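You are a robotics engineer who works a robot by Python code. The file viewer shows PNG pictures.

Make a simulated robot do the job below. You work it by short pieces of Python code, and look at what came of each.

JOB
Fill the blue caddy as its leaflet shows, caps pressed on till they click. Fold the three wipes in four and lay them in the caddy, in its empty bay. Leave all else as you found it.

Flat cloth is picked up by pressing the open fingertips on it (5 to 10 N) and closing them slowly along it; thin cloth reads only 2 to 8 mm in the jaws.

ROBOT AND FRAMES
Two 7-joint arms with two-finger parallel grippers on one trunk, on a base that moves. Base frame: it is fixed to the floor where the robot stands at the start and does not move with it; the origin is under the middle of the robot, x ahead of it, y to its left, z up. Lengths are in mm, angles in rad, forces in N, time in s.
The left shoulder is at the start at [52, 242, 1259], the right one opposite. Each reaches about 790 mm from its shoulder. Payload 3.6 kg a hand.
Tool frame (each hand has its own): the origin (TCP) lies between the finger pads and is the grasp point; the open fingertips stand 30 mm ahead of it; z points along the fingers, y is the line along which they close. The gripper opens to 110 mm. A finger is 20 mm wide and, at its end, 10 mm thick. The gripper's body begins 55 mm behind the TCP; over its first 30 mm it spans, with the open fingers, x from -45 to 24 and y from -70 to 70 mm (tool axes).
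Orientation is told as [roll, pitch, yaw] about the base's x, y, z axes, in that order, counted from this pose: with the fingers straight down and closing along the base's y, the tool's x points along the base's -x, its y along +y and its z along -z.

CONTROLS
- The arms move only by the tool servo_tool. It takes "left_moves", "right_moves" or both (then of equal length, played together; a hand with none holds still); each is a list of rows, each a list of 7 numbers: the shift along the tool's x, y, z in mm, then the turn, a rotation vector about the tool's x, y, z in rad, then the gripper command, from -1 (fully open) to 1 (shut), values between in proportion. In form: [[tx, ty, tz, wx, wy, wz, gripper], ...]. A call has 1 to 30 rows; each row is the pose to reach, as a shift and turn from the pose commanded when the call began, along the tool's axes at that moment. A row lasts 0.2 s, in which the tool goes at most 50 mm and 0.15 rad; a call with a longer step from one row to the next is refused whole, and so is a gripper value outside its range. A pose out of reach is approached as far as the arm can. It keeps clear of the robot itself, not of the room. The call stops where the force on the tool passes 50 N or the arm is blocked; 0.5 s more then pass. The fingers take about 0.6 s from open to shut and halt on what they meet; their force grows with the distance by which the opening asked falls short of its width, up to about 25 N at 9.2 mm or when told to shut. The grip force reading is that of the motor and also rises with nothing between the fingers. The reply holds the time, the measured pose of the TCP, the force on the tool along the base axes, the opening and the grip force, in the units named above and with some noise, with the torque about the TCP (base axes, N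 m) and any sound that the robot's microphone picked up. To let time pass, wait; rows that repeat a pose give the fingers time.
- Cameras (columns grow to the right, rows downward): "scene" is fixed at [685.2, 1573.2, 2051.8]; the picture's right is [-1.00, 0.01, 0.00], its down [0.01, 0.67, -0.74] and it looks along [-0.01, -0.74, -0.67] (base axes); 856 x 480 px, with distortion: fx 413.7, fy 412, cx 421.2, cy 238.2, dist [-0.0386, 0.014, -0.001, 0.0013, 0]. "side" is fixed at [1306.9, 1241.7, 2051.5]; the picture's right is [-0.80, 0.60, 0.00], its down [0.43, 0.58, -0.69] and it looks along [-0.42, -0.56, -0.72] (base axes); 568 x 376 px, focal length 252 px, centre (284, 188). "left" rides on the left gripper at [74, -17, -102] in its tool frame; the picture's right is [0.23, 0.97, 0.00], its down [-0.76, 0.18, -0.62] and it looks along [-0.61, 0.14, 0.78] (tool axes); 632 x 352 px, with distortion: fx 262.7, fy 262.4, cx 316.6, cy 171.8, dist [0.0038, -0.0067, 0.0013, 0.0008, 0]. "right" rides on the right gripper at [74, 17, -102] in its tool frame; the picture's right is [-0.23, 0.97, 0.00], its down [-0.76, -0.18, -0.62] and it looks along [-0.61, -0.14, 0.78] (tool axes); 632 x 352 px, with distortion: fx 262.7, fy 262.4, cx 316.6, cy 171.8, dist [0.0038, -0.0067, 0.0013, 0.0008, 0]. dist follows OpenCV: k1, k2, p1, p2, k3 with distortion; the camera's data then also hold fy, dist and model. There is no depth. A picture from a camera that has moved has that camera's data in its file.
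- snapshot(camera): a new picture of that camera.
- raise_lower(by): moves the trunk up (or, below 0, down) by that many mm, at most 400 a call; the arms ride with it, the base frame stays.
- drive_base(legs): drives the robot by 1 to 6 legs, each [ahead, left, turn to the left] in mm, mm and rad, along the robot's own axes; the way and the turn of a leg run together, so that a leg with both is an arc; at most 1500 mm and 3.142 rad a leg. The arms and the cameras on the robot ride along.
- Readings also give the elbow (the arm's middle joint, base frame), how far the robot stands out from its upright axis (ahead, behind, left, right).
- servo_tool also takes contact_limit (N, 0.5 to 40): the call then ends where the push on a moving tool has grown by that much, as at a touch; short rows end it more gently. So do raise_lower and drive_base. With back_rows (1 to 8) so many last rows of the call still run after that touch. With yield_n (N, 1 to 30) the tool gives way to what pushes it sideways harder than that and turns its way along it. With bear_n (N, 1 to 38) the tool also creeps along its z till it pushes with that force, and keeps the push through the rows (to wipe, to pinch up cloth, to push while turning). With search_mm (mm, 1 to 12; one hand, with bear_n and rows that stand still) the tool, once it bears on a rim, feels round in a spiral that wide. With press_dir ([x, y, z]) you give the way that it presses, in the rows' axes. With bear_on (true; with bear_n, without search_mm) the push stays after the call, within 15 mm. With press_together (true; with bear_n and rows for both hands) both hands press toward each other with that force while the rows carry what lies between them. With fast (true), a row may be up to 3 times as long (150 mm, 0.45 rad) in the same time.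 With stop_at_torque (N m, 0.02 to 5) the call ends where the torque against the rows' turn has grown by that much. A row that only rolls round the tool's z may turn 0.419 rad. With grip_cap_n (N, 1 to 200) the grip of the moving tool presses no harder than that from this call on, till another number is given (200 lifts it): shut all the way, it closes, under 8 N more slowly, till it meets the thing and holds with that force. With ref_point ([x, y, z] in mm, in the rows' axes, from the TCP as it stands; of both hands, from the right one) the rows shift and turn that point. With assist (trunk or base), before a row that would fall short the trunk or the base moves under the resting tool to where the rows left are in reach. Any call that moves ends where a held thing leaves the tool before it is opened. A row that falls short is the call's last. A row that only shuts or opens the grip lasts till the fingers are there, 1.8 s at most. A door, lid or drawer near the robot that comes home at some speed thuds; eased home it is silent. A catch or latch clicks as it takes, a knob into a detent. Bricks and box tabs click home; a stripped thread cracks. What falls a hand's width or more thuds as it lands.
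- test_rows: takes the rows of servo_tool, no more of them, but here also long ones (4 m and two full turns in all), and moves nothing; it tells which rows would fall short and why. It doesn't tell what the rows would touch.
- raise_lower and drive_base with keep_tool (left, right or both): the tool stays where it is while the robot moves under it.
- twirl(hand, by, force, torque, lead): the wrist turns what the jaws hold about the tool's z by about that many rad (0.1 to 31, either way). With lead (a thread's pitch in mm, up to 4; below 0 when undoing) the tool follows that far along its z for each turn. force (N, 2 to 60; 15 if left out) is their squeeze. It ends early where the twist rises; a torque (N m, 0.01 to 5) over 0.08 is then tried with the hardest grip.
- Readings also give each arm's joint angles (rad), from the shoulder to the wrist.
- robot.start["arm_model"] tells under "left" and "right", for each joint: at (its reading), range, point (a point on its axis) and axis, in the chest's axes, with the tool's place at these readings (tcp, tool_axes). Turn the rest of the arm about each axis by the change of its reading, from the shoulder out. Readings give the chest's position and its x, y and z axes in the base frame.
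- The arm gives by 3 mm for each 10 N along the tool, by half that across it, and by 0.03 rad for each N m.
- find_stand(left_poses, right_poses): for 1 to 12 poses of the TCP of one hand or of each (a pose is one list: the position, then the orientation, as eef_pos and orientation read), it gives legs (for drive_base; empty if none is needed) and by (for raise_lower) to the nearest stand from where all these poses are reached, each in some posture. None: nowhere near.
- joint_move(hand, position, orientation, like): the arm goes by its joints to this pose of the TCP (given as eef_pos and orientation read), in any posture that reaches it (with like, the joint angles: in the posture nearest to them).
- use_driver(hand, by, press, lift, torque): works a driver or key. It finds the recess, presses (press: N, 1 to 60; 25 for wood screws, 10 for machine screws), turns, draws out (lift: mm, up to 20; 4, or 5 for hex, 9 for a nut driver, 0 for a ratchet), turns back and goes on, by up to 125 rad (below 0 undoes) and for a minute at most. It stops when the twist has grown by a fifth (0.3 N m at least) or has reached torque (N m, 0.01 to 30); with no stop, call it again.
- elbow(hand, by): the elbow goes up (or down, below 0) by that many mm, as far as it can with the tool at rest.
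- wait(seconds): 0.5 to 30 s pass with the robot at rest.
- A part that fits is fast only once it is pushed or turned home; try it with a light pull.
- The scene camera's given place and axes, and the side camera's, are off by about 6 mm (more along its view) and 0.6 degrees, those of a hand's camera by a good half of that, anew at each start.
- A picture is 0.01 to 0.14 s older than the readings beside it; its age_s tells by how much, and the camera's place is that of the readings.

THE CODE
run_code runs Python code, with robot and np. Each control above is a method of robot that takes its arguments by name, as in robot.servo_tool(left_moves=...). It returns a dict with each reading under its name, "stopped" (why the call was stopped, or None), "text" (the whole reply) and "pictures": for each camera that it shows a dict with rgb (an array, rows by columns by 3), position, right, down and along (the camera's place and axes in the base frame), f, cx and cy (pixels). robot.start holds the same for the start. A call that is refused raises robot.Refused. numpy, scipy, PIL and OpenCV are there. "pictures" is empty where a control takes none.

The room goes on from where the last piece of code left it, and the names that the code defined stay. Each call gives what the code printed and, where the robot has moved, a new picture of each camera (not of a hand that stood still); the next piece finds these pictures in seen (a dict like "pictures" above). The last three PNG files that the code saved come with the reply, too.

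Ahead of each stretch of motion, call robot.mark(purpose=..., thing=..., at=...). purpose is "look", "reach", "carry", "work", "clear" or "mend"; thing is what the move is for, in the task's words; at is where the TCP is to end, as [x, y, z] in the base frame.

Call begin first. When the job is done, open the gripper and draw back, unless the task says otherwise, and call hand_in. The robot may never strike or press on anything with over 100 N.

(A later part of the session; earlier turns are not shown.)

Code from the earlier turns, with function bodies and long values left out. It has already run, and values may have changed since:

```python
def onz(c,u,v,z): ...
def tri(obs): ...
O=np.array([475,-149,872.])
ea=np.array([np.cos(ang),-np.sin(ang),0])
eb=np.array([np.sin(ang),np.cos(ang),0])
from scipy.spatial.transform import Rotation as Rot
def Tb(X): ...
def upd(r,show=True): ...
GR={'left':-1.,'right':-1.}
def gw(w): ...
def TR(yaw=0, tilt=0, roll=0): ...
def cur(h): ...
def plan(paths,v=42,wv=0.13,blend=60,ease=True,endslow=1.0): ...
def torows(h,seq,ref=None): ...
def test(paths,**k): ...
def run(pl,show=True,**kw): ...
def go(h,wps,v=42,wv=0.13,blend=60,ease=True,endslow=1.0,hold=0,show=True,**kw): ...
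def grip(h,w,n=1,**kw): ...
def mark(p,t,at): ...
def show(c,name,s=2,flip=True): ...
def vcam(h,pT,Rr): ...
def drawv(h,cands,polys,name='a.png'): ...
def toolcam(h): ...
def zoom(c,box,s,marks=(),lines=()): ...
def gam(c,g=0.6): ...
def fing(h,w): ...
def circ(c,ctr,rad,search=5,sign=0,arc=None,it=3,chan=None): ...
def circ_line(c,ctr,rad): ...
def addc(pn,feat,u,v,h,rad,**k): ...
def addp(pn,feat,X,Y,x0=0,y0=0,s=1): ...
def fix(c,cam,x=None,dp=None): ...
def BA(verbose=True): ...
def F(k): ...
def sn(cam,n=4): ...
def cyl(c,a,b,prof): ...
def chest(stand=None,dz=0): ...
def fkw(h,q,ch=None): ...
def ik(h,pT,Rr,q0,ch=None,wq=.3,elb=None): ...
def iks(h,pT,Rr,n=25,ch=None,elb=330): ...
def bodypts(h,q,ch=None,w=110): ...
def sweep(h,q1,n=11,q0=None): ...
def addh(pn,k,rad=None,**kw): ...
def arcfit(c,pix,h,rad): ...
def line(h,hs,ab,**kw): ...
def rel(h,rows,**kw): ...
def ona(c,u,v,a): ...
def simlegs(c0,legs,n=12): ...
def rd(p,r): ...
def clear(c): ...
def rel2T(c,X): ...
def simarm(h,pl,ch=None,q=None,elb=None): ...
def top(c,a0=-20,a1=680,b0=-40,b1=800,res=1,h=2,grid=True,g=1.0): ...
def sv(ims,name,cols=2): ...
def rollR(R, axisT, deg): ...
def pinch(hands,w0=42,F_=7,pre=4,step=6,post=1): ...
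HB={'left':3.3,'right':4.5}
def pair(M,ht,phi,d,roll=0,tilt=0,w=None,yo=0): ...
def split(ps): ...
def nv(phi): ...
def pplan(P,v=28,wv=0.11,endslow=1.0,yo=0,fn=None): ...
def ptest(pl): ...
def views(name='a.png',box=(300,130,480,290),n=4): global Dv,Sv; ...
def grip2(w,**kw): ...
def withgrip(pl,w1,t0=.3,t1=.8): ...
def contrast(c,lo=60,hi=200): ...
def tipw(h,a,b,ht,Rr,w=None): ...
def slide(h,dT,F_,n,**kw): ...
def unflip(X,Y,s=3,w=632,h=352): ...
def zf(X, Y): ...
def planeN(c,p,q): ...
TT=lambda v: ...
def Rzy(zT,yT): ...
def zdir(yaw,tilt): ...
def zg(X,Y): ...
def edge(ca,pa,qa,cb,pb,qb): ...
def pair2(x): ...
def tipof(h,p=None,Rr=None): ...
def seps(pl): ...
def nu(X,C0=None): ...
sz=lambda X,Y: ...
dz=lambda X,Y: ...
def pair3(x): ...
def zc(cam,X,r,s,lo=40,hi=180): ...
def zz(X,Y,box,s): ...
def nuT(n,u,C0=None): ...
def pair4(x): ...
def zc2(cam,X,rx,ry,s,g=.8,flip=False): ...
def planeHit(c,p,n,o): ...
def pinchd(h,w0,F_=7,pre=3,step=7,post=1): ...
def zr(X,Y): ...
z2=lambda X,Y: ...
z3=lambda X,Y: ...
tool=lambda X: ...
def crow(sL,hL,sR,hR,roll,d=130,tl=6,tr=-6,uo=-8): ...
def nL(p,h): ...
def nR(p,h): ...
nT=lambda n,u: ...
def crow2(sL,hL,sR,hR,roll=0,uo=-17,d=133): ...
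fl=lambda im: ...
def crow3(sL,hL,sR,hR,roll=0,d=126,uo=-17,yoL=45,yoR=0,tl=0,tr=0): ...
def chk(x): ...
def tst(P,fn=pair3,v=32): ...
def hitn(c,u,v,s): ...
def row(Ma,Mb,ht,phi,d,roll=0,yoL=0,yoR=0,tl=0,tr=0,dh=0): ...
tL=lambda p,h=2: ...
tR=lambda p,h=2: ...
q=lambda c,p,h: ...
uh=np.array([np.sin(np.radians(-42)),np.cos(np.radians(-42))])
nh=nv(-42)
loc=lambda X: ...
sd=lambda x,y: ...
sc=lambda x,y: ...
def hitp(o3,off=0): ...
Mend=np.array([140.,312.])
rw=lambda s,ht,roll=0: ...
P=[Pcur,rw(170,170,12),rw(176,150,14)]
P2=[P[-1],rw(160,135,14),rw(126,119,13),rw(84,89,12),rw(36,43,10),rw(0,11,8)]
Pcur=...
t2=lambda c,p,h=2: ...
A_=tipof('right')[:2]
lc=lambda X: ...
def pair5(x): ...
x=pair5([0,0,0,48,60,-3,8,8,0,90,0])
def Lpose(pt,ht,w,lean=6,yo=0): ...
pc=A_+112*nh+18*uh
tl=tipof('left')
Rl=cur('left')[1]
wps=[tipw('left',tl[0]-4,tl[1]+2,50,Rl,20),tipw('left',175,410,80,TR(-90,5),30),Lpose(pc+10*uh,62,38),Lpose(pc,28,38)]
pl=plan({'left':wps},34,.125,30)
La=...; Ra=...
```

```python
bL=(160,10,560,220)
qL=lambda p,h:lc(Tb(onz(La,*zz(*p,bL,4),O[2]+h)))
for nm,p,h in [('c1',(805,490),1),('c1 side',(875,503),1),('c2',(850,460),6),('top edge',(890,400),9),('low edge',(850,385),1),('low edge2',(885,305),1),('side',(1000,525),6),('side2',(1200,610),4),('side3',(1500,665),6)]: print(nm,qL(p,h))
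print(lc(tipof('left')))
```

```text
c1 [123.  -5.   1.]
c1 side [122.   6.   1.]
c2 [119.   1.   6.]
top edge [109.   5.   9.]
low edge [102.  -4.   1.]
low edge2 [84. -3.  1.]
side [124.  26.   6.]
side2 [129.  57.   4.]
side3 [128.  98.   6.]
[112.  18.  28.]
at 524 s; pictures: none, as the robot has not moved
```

```python
pc=A_+108*nh+23*uh
mark('mend','green wipe',(*pc,33))
r=go('left',[Lpose(pc,14,40,4),Lpose(pc,5,40,3)],v=14,blend=5,show=False)
La=sn('left',1);i1=fl(zoom(gam(La,.8),(190,40,450,220),3))
r=pinch(['left'],w0=40,F_=8,pre=3,step=6,post=2)
La=sn('left',1);Ra=sn('right',1)
sv([i1,fl(zoom(gam(La,.8),(190,40,450,220),3)),fl(zoom(gam(Ra,.8),(90,60,350,240),3))],'b.png')
print(lc(tipof('left')))
```

```text
t=529.3 stopped=None
 left: T[244.7 357.7  34.1] o[ 0.007 -0.05  -2.41 ] F[0.8 1.3 8.2] w=2.1 g=25.2 el[ 88. 603. 234.] q[ 1.   -0.18 -1.15  1.01  1.42 -1.94 -0.74]
 right: T[176.8 264.2  45.4] o[-0.142 -0.05   2.306] F[ 0.2 -0.2  0.8] w=2.1 g=24.2 el[ 59.  -9. 340.] q[ 1.38  0.83 -1.85  2.01  1.5  -1.28 -0.66]
  | left joints allow a turn about the tool's z of: [2.269, -3.84]
[107.  23.   1.]
at 529 s; pictures: scene, left, side, b.png
```

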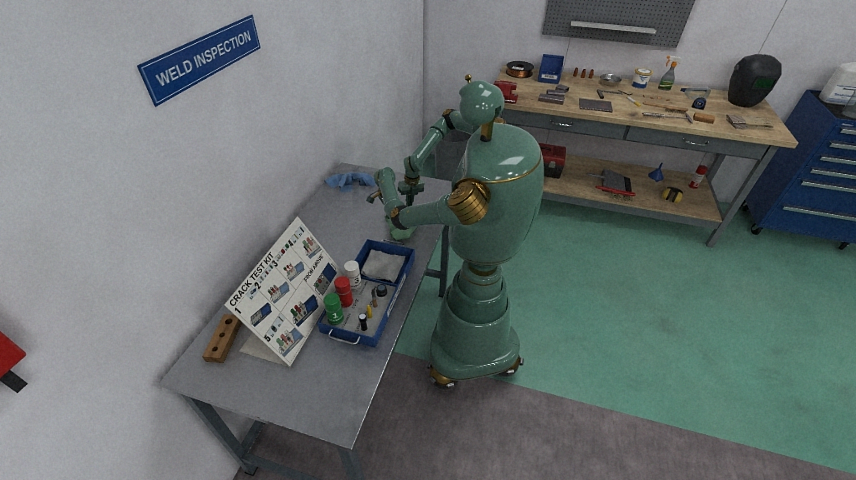

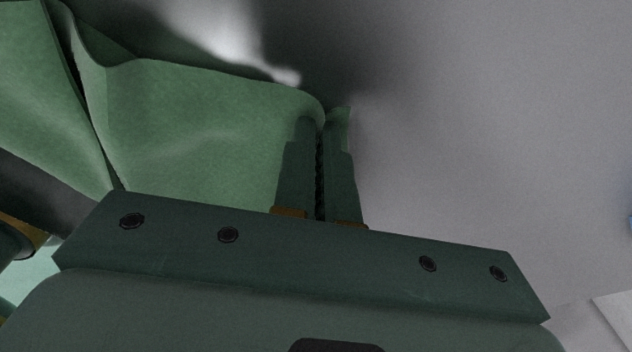

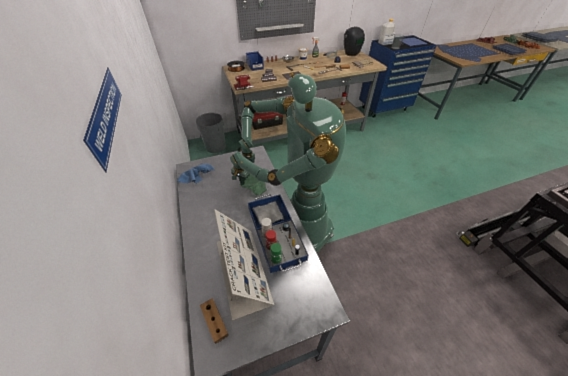

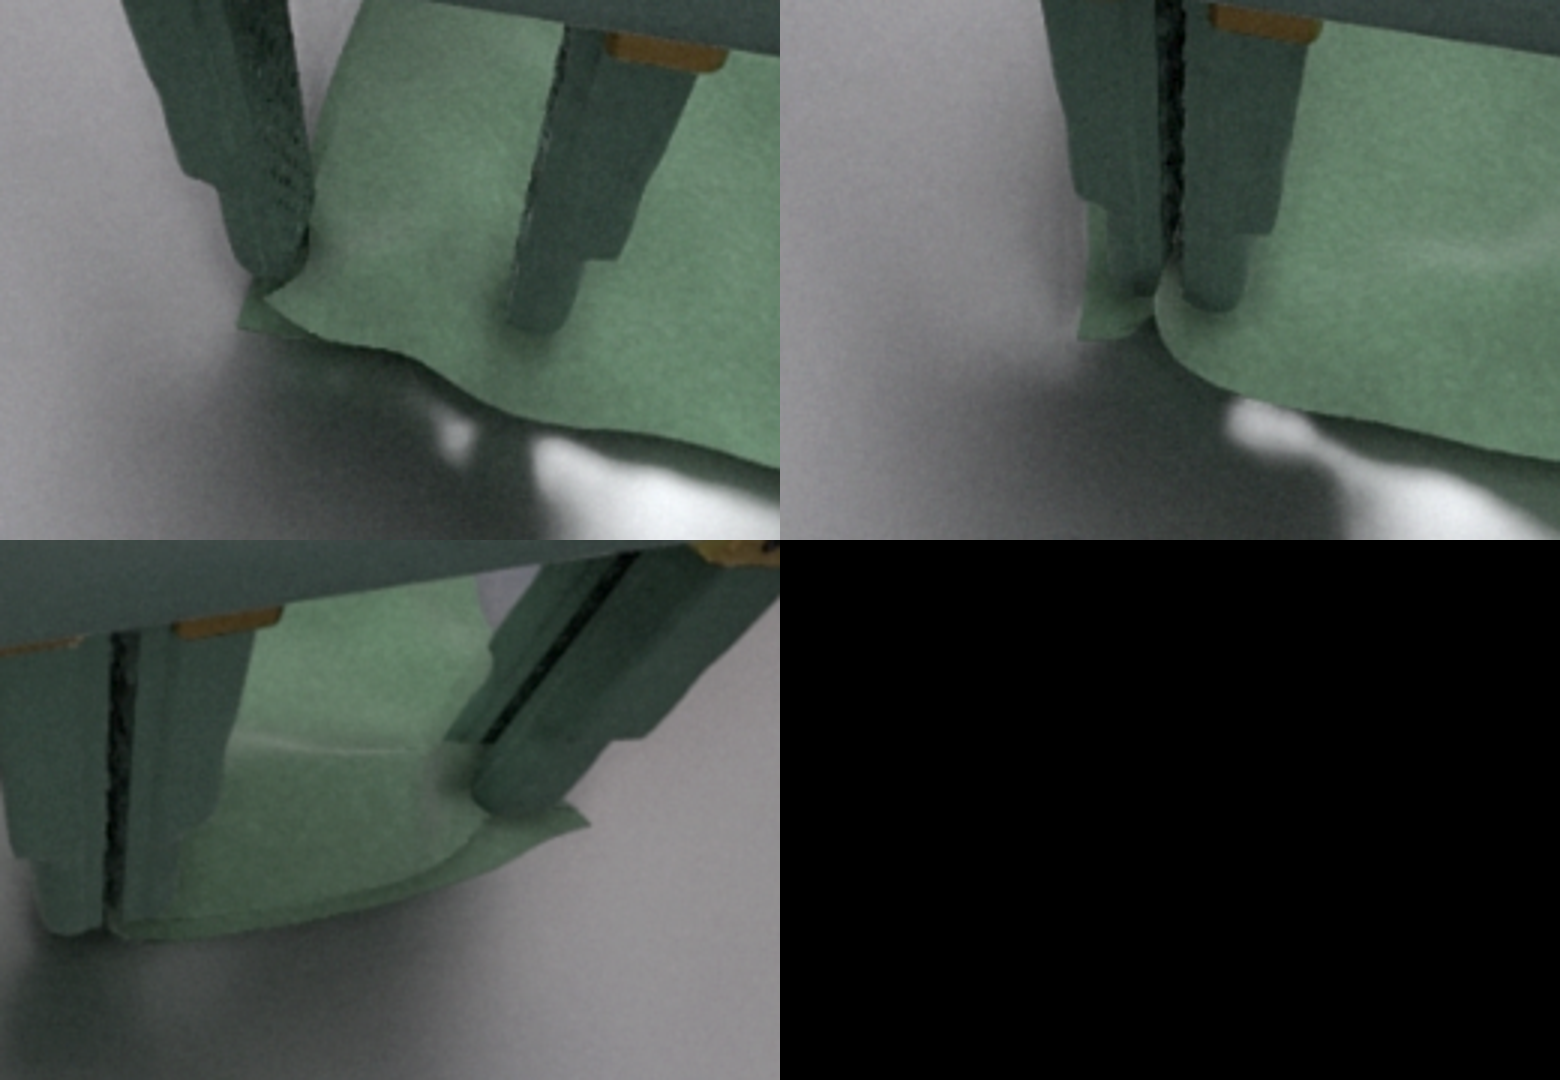

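```python
tl=tipof('left');tr_=tipof('right');Mm=(tl[:2]+tr_[:2])/2;dv=tl[:2]-tr_[:2];ph=np.degrees(np.arctan2(dv[0],dv[1]));dd=np.linalg.norm(dv)/2
P0=[*Mm,(tl[2]+tr_[2])/2,ph,dd,-1,3,8,ph-48,ph+42,tl[2]-tr_[2]]
x=pair5(P0);print([(np.round(np.array(k[0])-Tb(cur(h)[0]),1),round(np.degrees(Rot.from_matrix(k[1].T@cur(h)[1]).magnitude()),1)) for k,h in zip(x,('left','right'))],np.round(P0,1))
P=[P0,[*(Mm+12*uh),52,ph,dd,0,6,10,ph-48,ph+42,0]]
mark('mend','green wipe',(*(tl[:2]+12*uh),82))
r=run(pplan(P,v=18,fn=pair5));Pcur=P[-1]
La=sn('left',2);Ra=sn('right',2)
sv([fl(zoom(gam(La,.7),(160,10,460,220),4)),fl(zoom(gam(Ra,.7),(60,30,360,240),4))],'b.png',1)
```

```text
[(array([ 0.4, -0.2, -0. ]), np.float64(0.8)), (array([0.1, 0.3, 0. ]), np.float64(0.6))] [211.4 312.4   6.   36.2  54.8  -1.    3.    8.  -11.8  78.2 -10.4]
t=530.8 stopped=None
 left: T[237.9 367.9  81.9] o[ 0.012 -0.101 -2.41 ] F[0.2 0.3 0.2] w=2.1 g=25.2 el[ 98. 627. 240.] q[ 1.03 -0.11 -1.1   1.2   1.61 -2.12 -0.58]
 right: T[168.7 273.2  85.9] o[-0.166 -0.031  2.308] F[ 0.3 -0.5  0.7] w=2.1 g=24.9 el[ 59. -14. 359.] q[ 1.46  0.85 -1.83  2.14  1.54 -1.36 -0.56]
  | left joints allow a turn about the tool's z of: [2.269, -3.491]
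  | right joints allow a turn about the tool's z of: [3.491, -2.443]
at 531 s; pictures: scene, right, left, side, b.png
```

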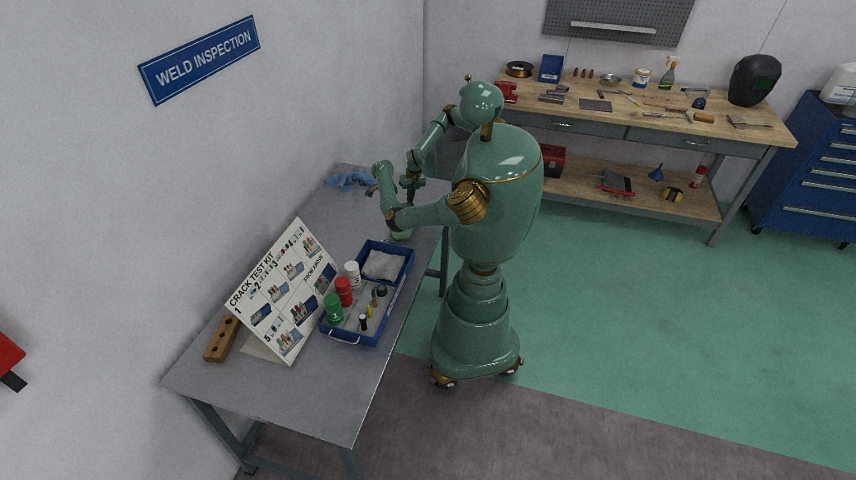

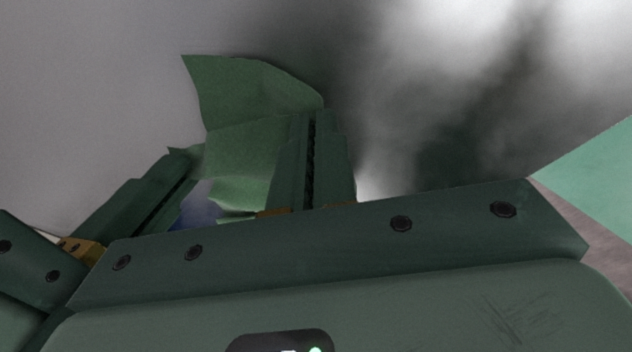

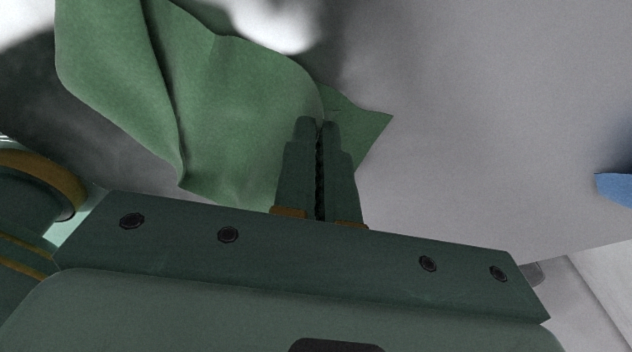

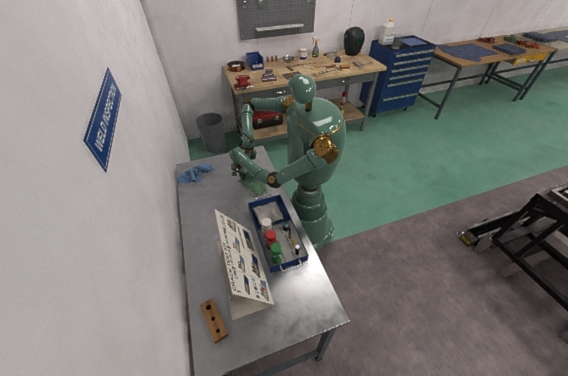

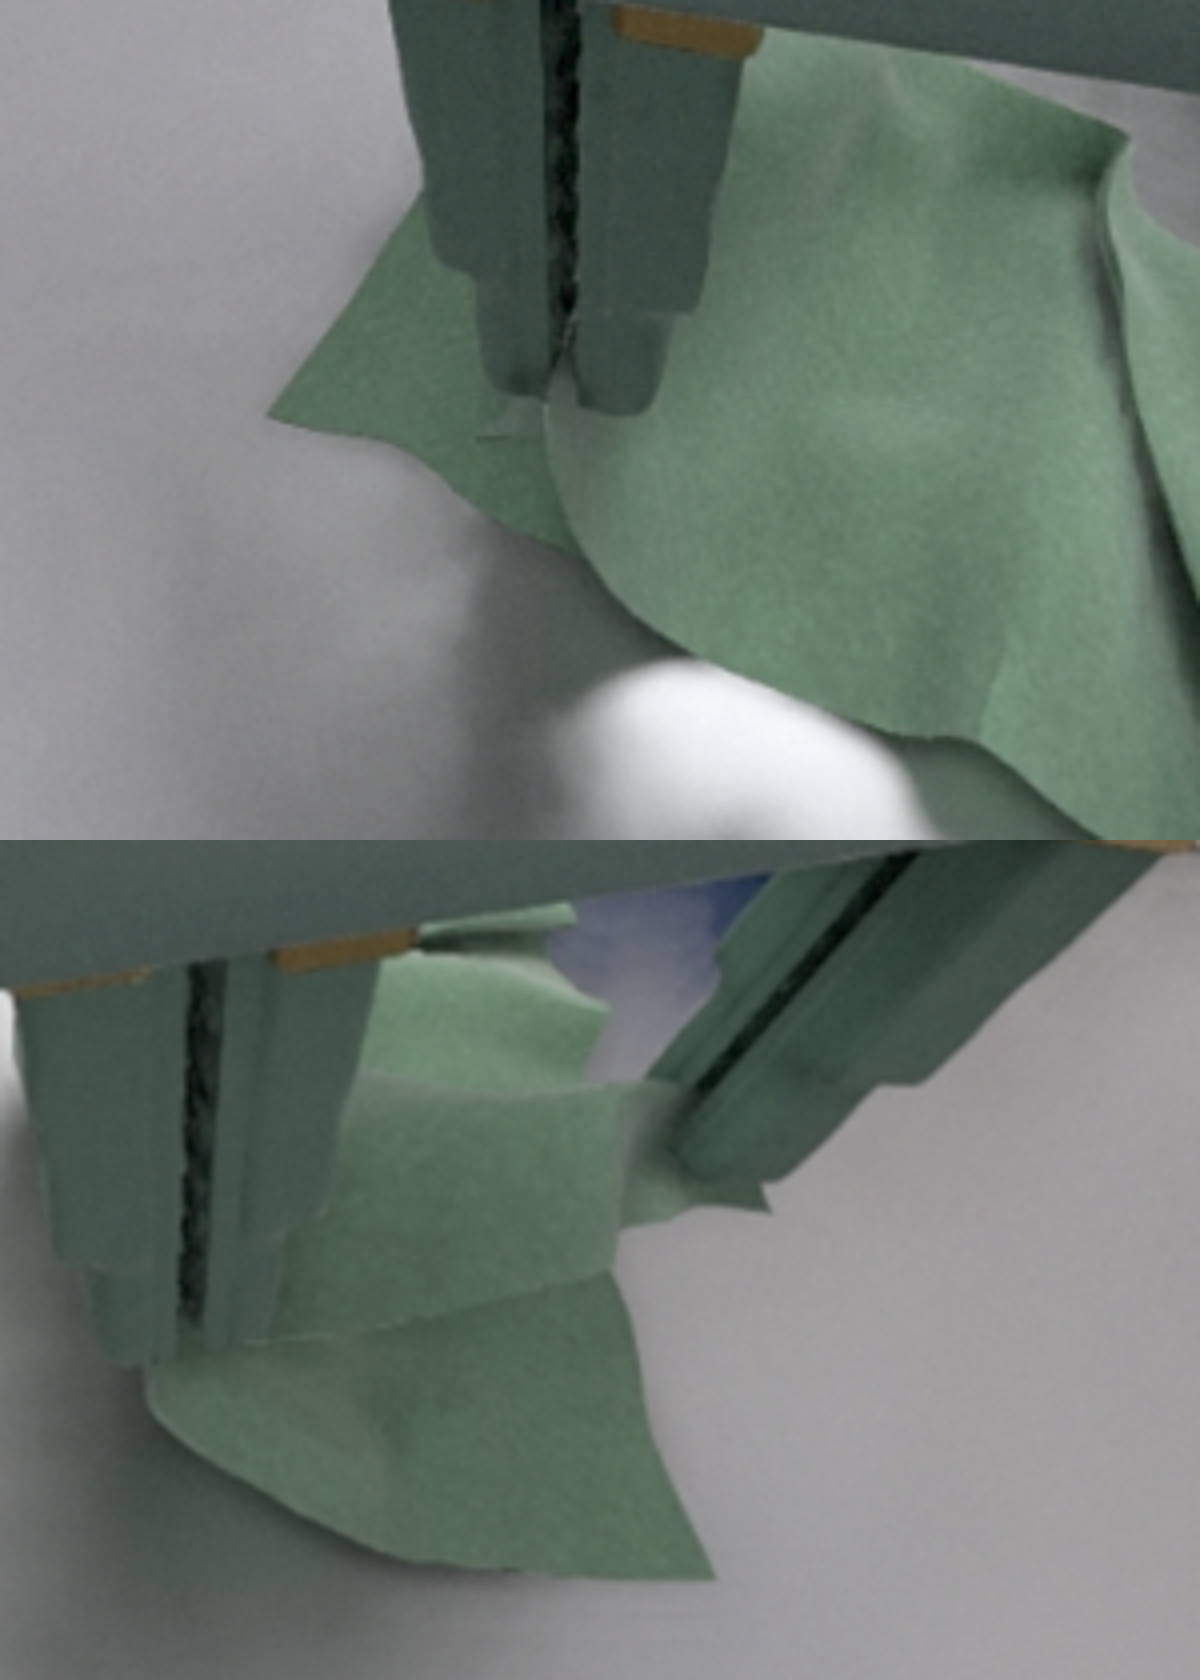

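```python
bl=(160,10,460,220);br=(60,30,360,240)
qL=lambda p,h:lc(Tb(onz(La,*zz(*p,bl,4),O[2]+h)));qR=lambda p,h:lc(Tb(onz(Ra,*zz(p[0],p[1]-840,br,4),O[2]+h)))
X,e=tri([(La,*zz(265,413,bl,4)),(Ra,*zz(717,1579-840,br,4))]);print('c1',lc(Tb(X)),e)
for p in [(265,413),(400,450),(490,520),(580,555),(420,195)]: print(p,qL(p,2))
for p in [(717,1579),(650,1430),(615,1275),(420,1560)]: print(p,qR(p,2))
print(lc(tipof('left')),lc(tipof('right')))
```

```text
c1 [100. -26.   3.] [0.9024129945630076, 0.9024129945631655]
(265, 413) [100. -26.   2.]
(400, 450) [101.   2.   2.]
(490, 520) [111.  22.   2.]
(580, 555) [113.  38.   2.]
(420, 195) [ 38. -16.   2.]
(717, 1579) [101. -27.   2.]
(650, 1430) [104.   1.   2.]
(615, 1275) [116.  36.   2.]
(420, 1560) [ 48. -14.   2.]
[108.  35.  49.] [ 1. 12. 52.]
at 531 s; pictures: none, as the robot has not moved
```

```python
def prow(l,r_,lL=5,lR=9):
    a=A_+l[0]*nh+l[1]*uh;b=A_+r_[0]*nh+r_[1]*uh;dv=a-b;ph=np.degrees(np.arctan2(dv[0],dv[1]))
    return [*((a+b)/2),(l[2]+r_[2])/2,ph,np.linalg.norm(dv)/2,0,lL,lR,ph-48,ph+42,l[2]-r_[2]]
P=[Pcur,prow((90,14,32),(-11,-5,32),6,11),prow((76,2,9),(-21,-17,11),6,13)]
pl=pplan(P,v=16,fn=pair5)
if ptest(pl):
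    mark('mend','green wipe',(*(A_+76*nh+2*uh),40))
    r=run(pl);Pcur=P[-1]
    La=sn('left',2);Ra=sn('right',2)
    sv([fl(zoom(gam(La,.7),bl,4)),fl(zoom(gam(Ra,.7),br,4))],'b.png',1)
```

```text
6 rows: every row is in reach
t=532.4 stopped=None
 left: T[236.3 322.6  42.3] o[ 0.023 -0.108 -2.409] F[0.5 0.6 0.5] w=2.1 g=24.9 el[ 83. 578. 244.] q[ 1.01 -0.27 -1.13  0.92  1.42 -1.9  -0.76]
 right: T[170.7 235.8  45.1] o[-0.225 -0.045  2.311] F[ 0.3 -0.2  1.1] w=2.1 g=25.0 el[ 26. -38. 341.] q[ 1.34  0.97 -1.83  2.08  1.38 -1.17 -0.74]
  | left joints allow a turn about the tool's z of: [2.094, -3.665]
  | right joints allow a turn about the tool's z of: [3.665, -2.269]
at 533 s; pictures: scene, right, left, side, b.png
```

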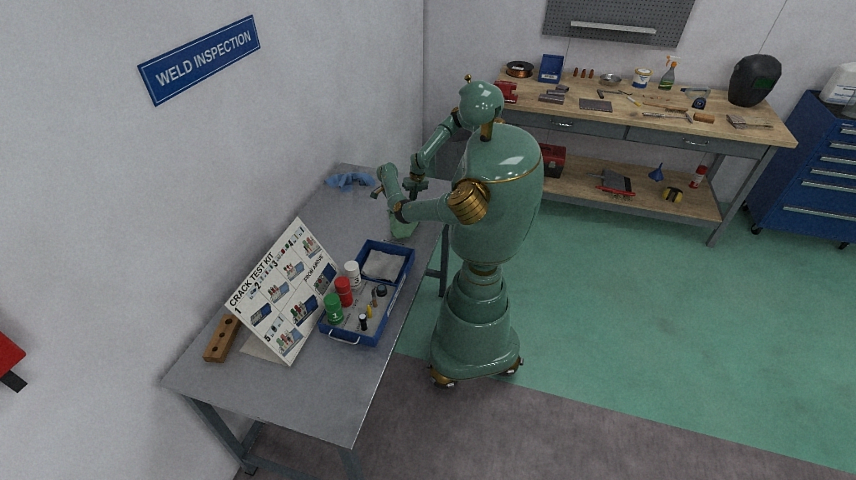

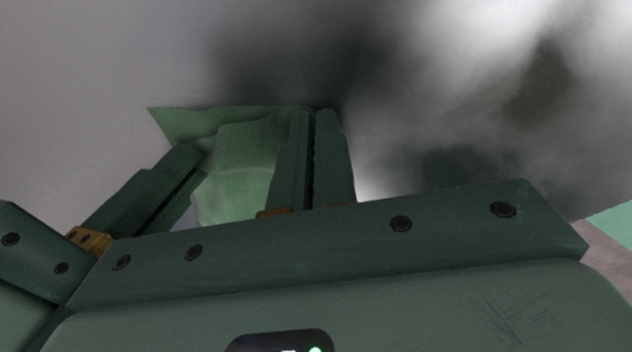

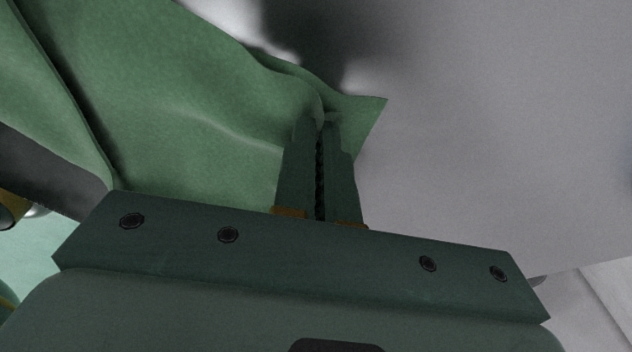

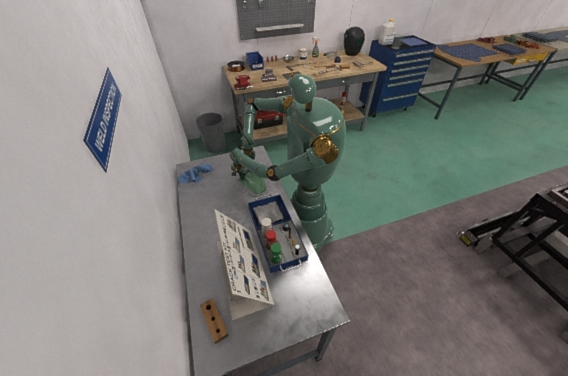

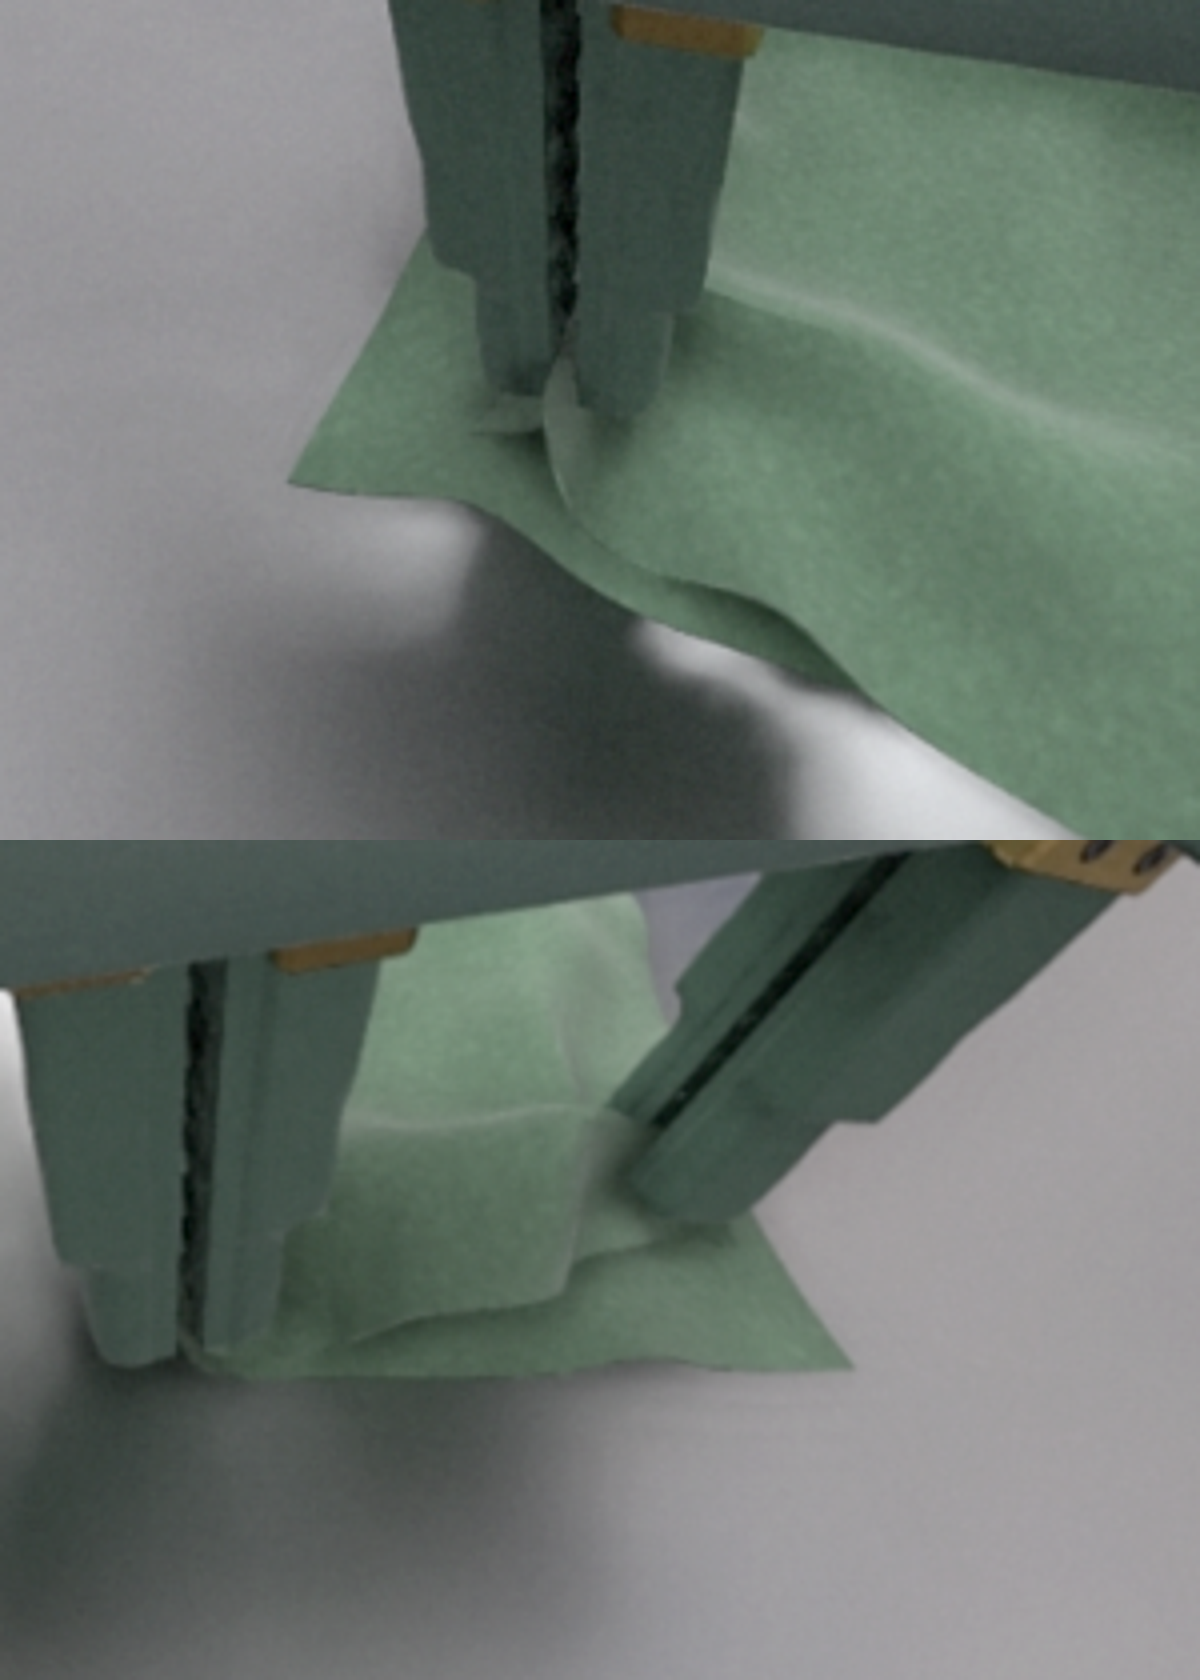

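```python
Rl=cur('left')[1]
r=go('left',[tipw('left',*(A_+77*nh-5*uh),10,Rl)],v=10,show=False)
grip('left',46)
La=sn('left',3);Ra=sn('right',3)
sv([fl(zoom(gam(La,.7),bl,4)),fl(zoom(gam(Ra,.7),br,4))],'b.png',1)
print(lc(tipof('left')))
```

```text
t=534.0 stopped=None
 left: T[241.4 317.5  43.7] o[ 0.023 -0.108 -2.409] F[0.1 0.3 0.3] w=46.4 g=0.2 el[ 84. 568. 251.] q[ 1.03 -0.3  -1.12  0.86  1.42 -1.88 -0.8 ]
 right: T[171.  235.5  44.5] o[-0.223 -0.047  2.313] F[ 0.1 -0.7  1. ] w=2.1 g=25.1 el[ 26. -38. 341.] q[ 1.34  0.97 -1.83  2.08  1.38 -1.17 -0.75]
  | left joints allow a turn about the tool's z of: [2.094, -3.84]
[76. -5. 11.]
at 535 s; pictures: scene, left, side, b.png
```

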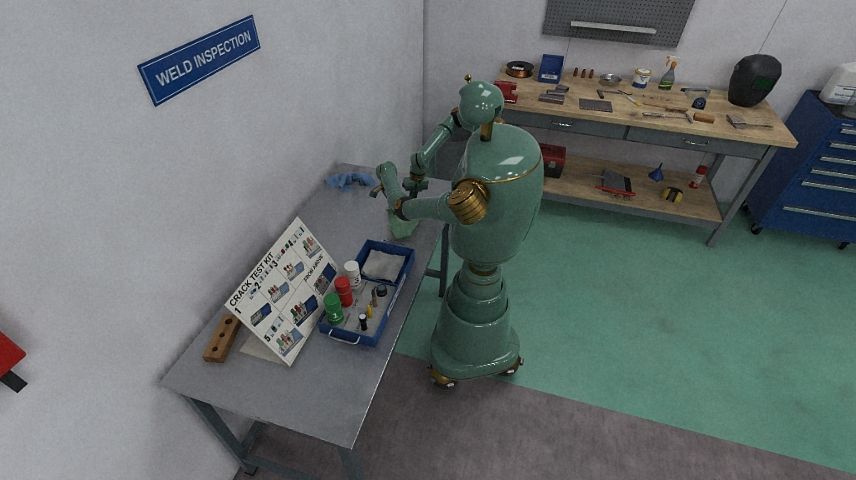

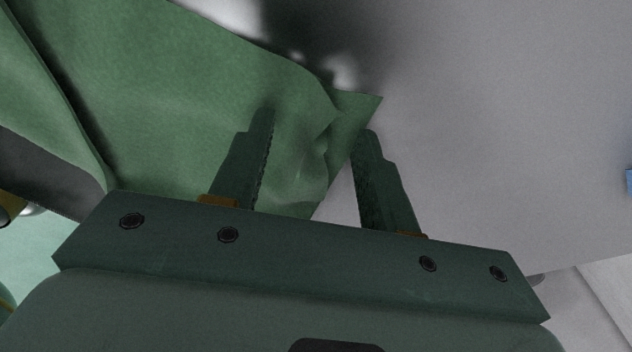

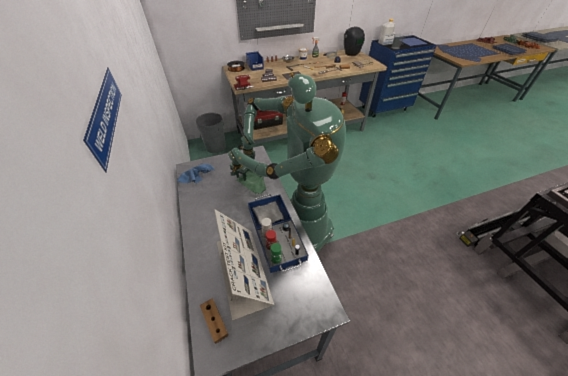

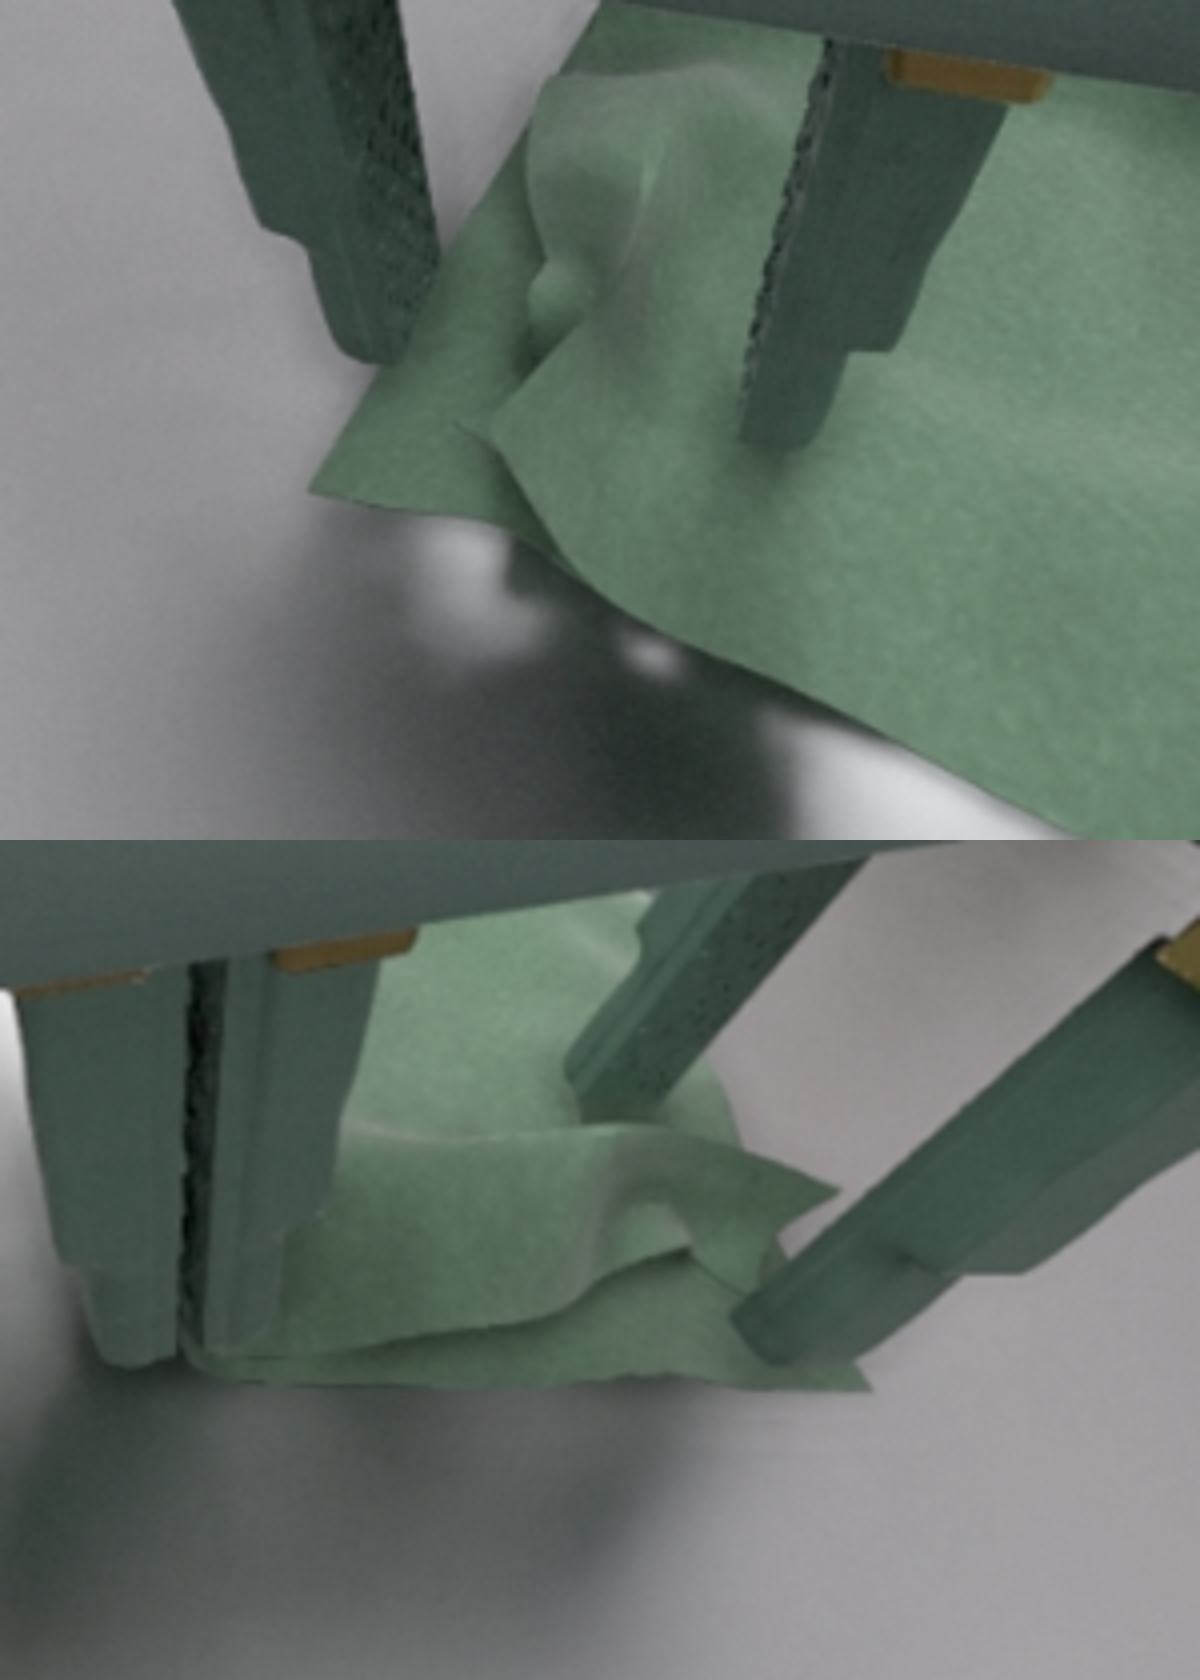

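```python
X,e=tri([(La,*zz(310,490,bl,4)),(Ra,*zz(873,1390-840,br,4))]);print('c1',lc(Tb(X)),e)
X,e=tri([(La,*zz(457,423,bl,4)),(Ra,*zz(840,1190-840,br,4))]);print('top tip',lc(Tb(X)),e)
for p,h in [((310,490),1),((500,528),1),((570,570),2),((680,640),2),((900,750),2),((440,255),1),((545,90),1),((530,300),5),((540,250),8),((530,150),6)]: print(p,qL(p,h))
for p,h in [((760,1295),4),((690,1250),8),((560,1315),5),((400,1340),4)]: print(p,qR(p,h))
print(lc(tipof('left')),lc(tipof('right')))
```

```text
c1 [100. -38.   3.] [1.542858414550277, 1.5428584145502873]
top tip [ 97. -14.  24.] [0.7799130576820076, 0.779913057681736]
(310, 490) [ 99. -37.   1.]
(500, 528) [ 98. -10.   1.]
(570, 570) [102.   1.   2.]
(680, 640) [108.  16.   2.]
(900, 750) [114.  44.   2.]
(440, 255) [ 52. -33.   1.]
(545, 90) [  6. -27.   1.]
(530, 300) [ 61. -15.   5.]
(540, 250) [ 53. -16.   8.]
(530, 150) [ 29. -24.   6.]
(760, 1295) [ 89. -20.   4.]
(690, 1250) [ 76. -12.   8.]
(560, 1315) [ 46. -21.   5.]
(400, 1340) [ 17. -22.   4.]
[76. -5. 11.] [-21. -17.  11.]
at 535 s; pictures: none, as the robot has not moved
```

```python
def pinchs(h,w0,shiftT,F_=8,pre=3,step=6,post=2):
    Rr=cur(h)[1];sh=Rr.T@(ea*shiftT[0]+eb*shiftT[1])
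    ws=[w0]*pre+list(np.arange(w0-step,3,-step))+[0]*(1+post)
    rows=[[*[float(x) for x in sh*(w0-w)/w0],0,0,0,gw(w)] for w in ws]
    r=robot.servo_tool(**{h+'_moves':rows},bear_n=F_);GR[h]=1.;return upd(r)
pc=A_+86*nh+1*uh
mark('mend','green wipe',(*(A_+81*nh+22*uh),32))
r=go('left',[Lpose(A_+84*nh-1*uh,11,50,4),Lpose(pc,4,50,2)],v=10,blend=3,show=False)
La=sn('left',1);i1=fl(zoom(gam(La,.8),(190,40,450,220),3))
r=pinchs('left',50,-5*nh+21*uh,8.5,step=5)
La=sn('left',1);Ra=sn('right',1)
sv([i1,fl(zoom(gam(La,.8),(190,40,450,220),3)),fl(zoom(gam(Ra,.8),(90,60,350,240),3))],'b.png')
print(lc(tipof('left')))
```

```text
t=539.2 stopped=None
 left: T[225.8 337.8  33.6] o[ 0.007 -0.026 -2.408] F[ 2.1 -0.1 10.1] w=2.7 g=24.6 el[ 80. 591. 231.] q[ 0.98 -0.22 -1.18  1.03  1.39 -1.96 -0.67]
 right: T[170.5 235.6  44.7] o[-0.226 -0.045  2.313] F[ 0.3 -0.1  0.9] w=2.1 g=25.5 el[ 26. -38. 341.] q[ 1.34  0.97 -1.83  2.08  1.38 -1.17 -0.75]
  | left joints allow a turn about the tool's z of: [2.269, -3.316]
[81. 21.  0.]
at 539 s; pictures: scene, left, side, b.png
```

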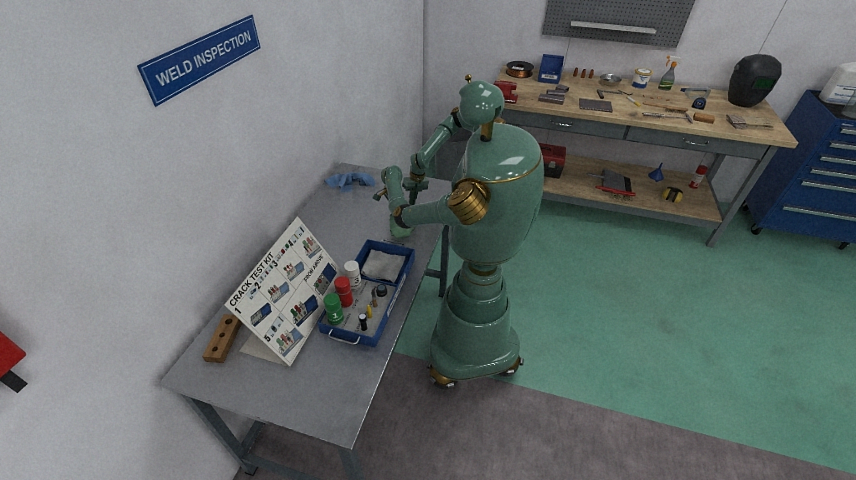

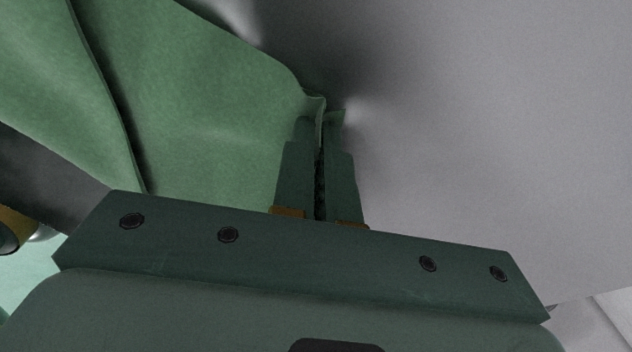

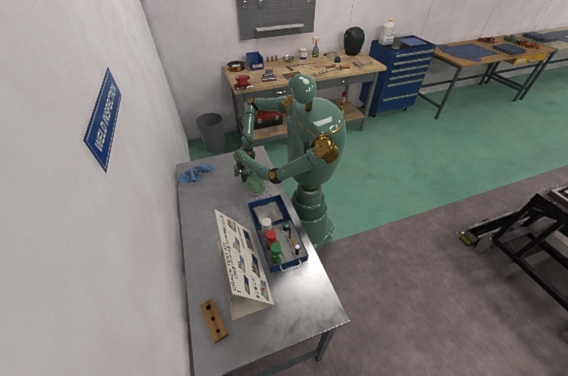

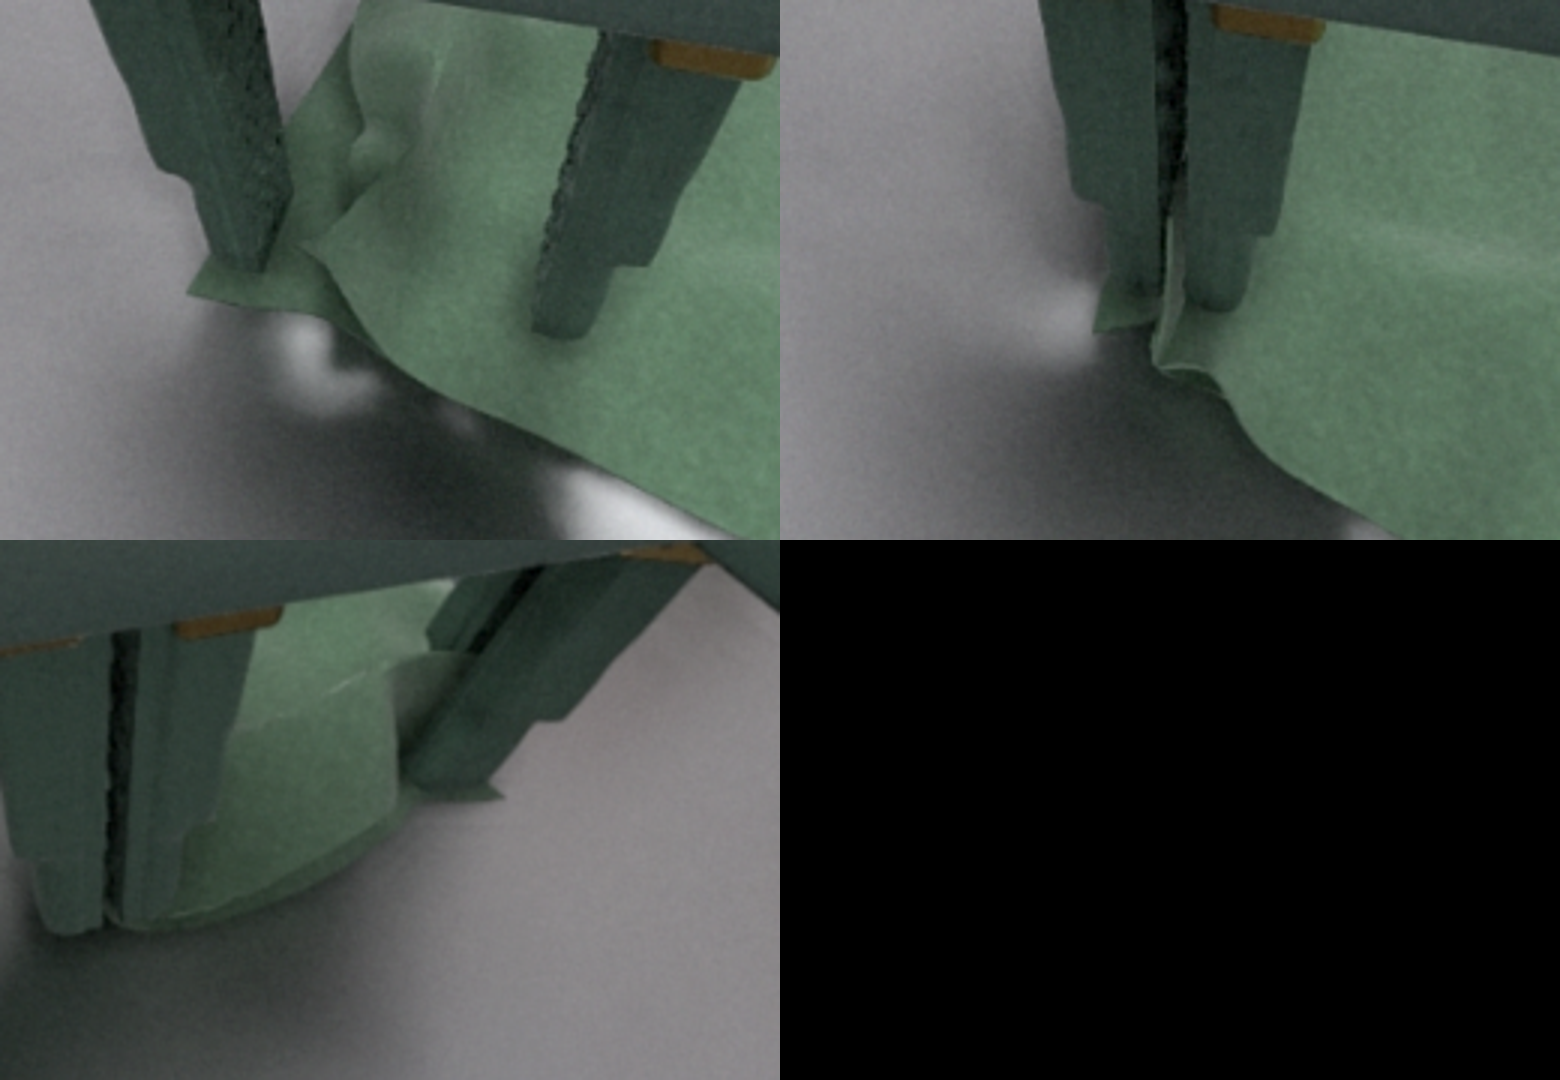

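```python
P0=prow((81,21,.3),(-21,-17,11),2,13);x=pair5(P0);print([(np.round(np.array(k[0])-Tb(cur(h)[0]),1),round(np.degrees(Rot.from_matrix(k[1].T@cur(h)[1]).magnitude()),1)) for k,h in zip(x,('left','right'))],np.round(P0,1))
P=[P0,prow((84,32,60),(-21,2,60),6,12)]
mark('mend','green wipe',(*(A_+84*nh+32*uh),90))
r=run(pplan(P,v=20,fn=pair5));Pcur=P[-1]
La=sn('left',2);Ra=sn('right',2)
sv([fl(zoom(gam(La,.7),bl,4)),fl(zoom(gam(Ra,.7),br,4))],'b.png',1)
```

```text
[(array([-0. ,  0.6, -0. ]), np.float64(0.5)), (array([ 1.2, -0.5,  0. ]), np.float64(2.1))] [200.1 289.2   5.6  27.6  54.4   0.    2.   13.  -20.4  69.6 -10.7]
t=540.7 stopped=None
 left: T[222.2 351.4  89.4] o[ 0.021 -0.104 -2.409] F[-0.   0.4 -0.1] w=2.7 g=24.8 el[ 95. 619. 238.] q[ 1.02 -0.13 -1.11  1.24  1.62 -2.15 -0.51]
 right: T[158.6 248.9  93.8] o[-0.203 -0.063  2.31 ] F[ 0.3 -0.6  0.8] w=2.1 g=25.2 el[ 29. -41. 363.] q[ 1.45  0.98 -1.81  2.2   1.53 -1.31 -0.65]
  | left joints allow a turn about the tool's z of: [2.443, -3.491]
  | right joints allow a turn about the tool's z of: [3.491, -2.269]
at 541 s; pictures: scene, right, left, side, b.png
```

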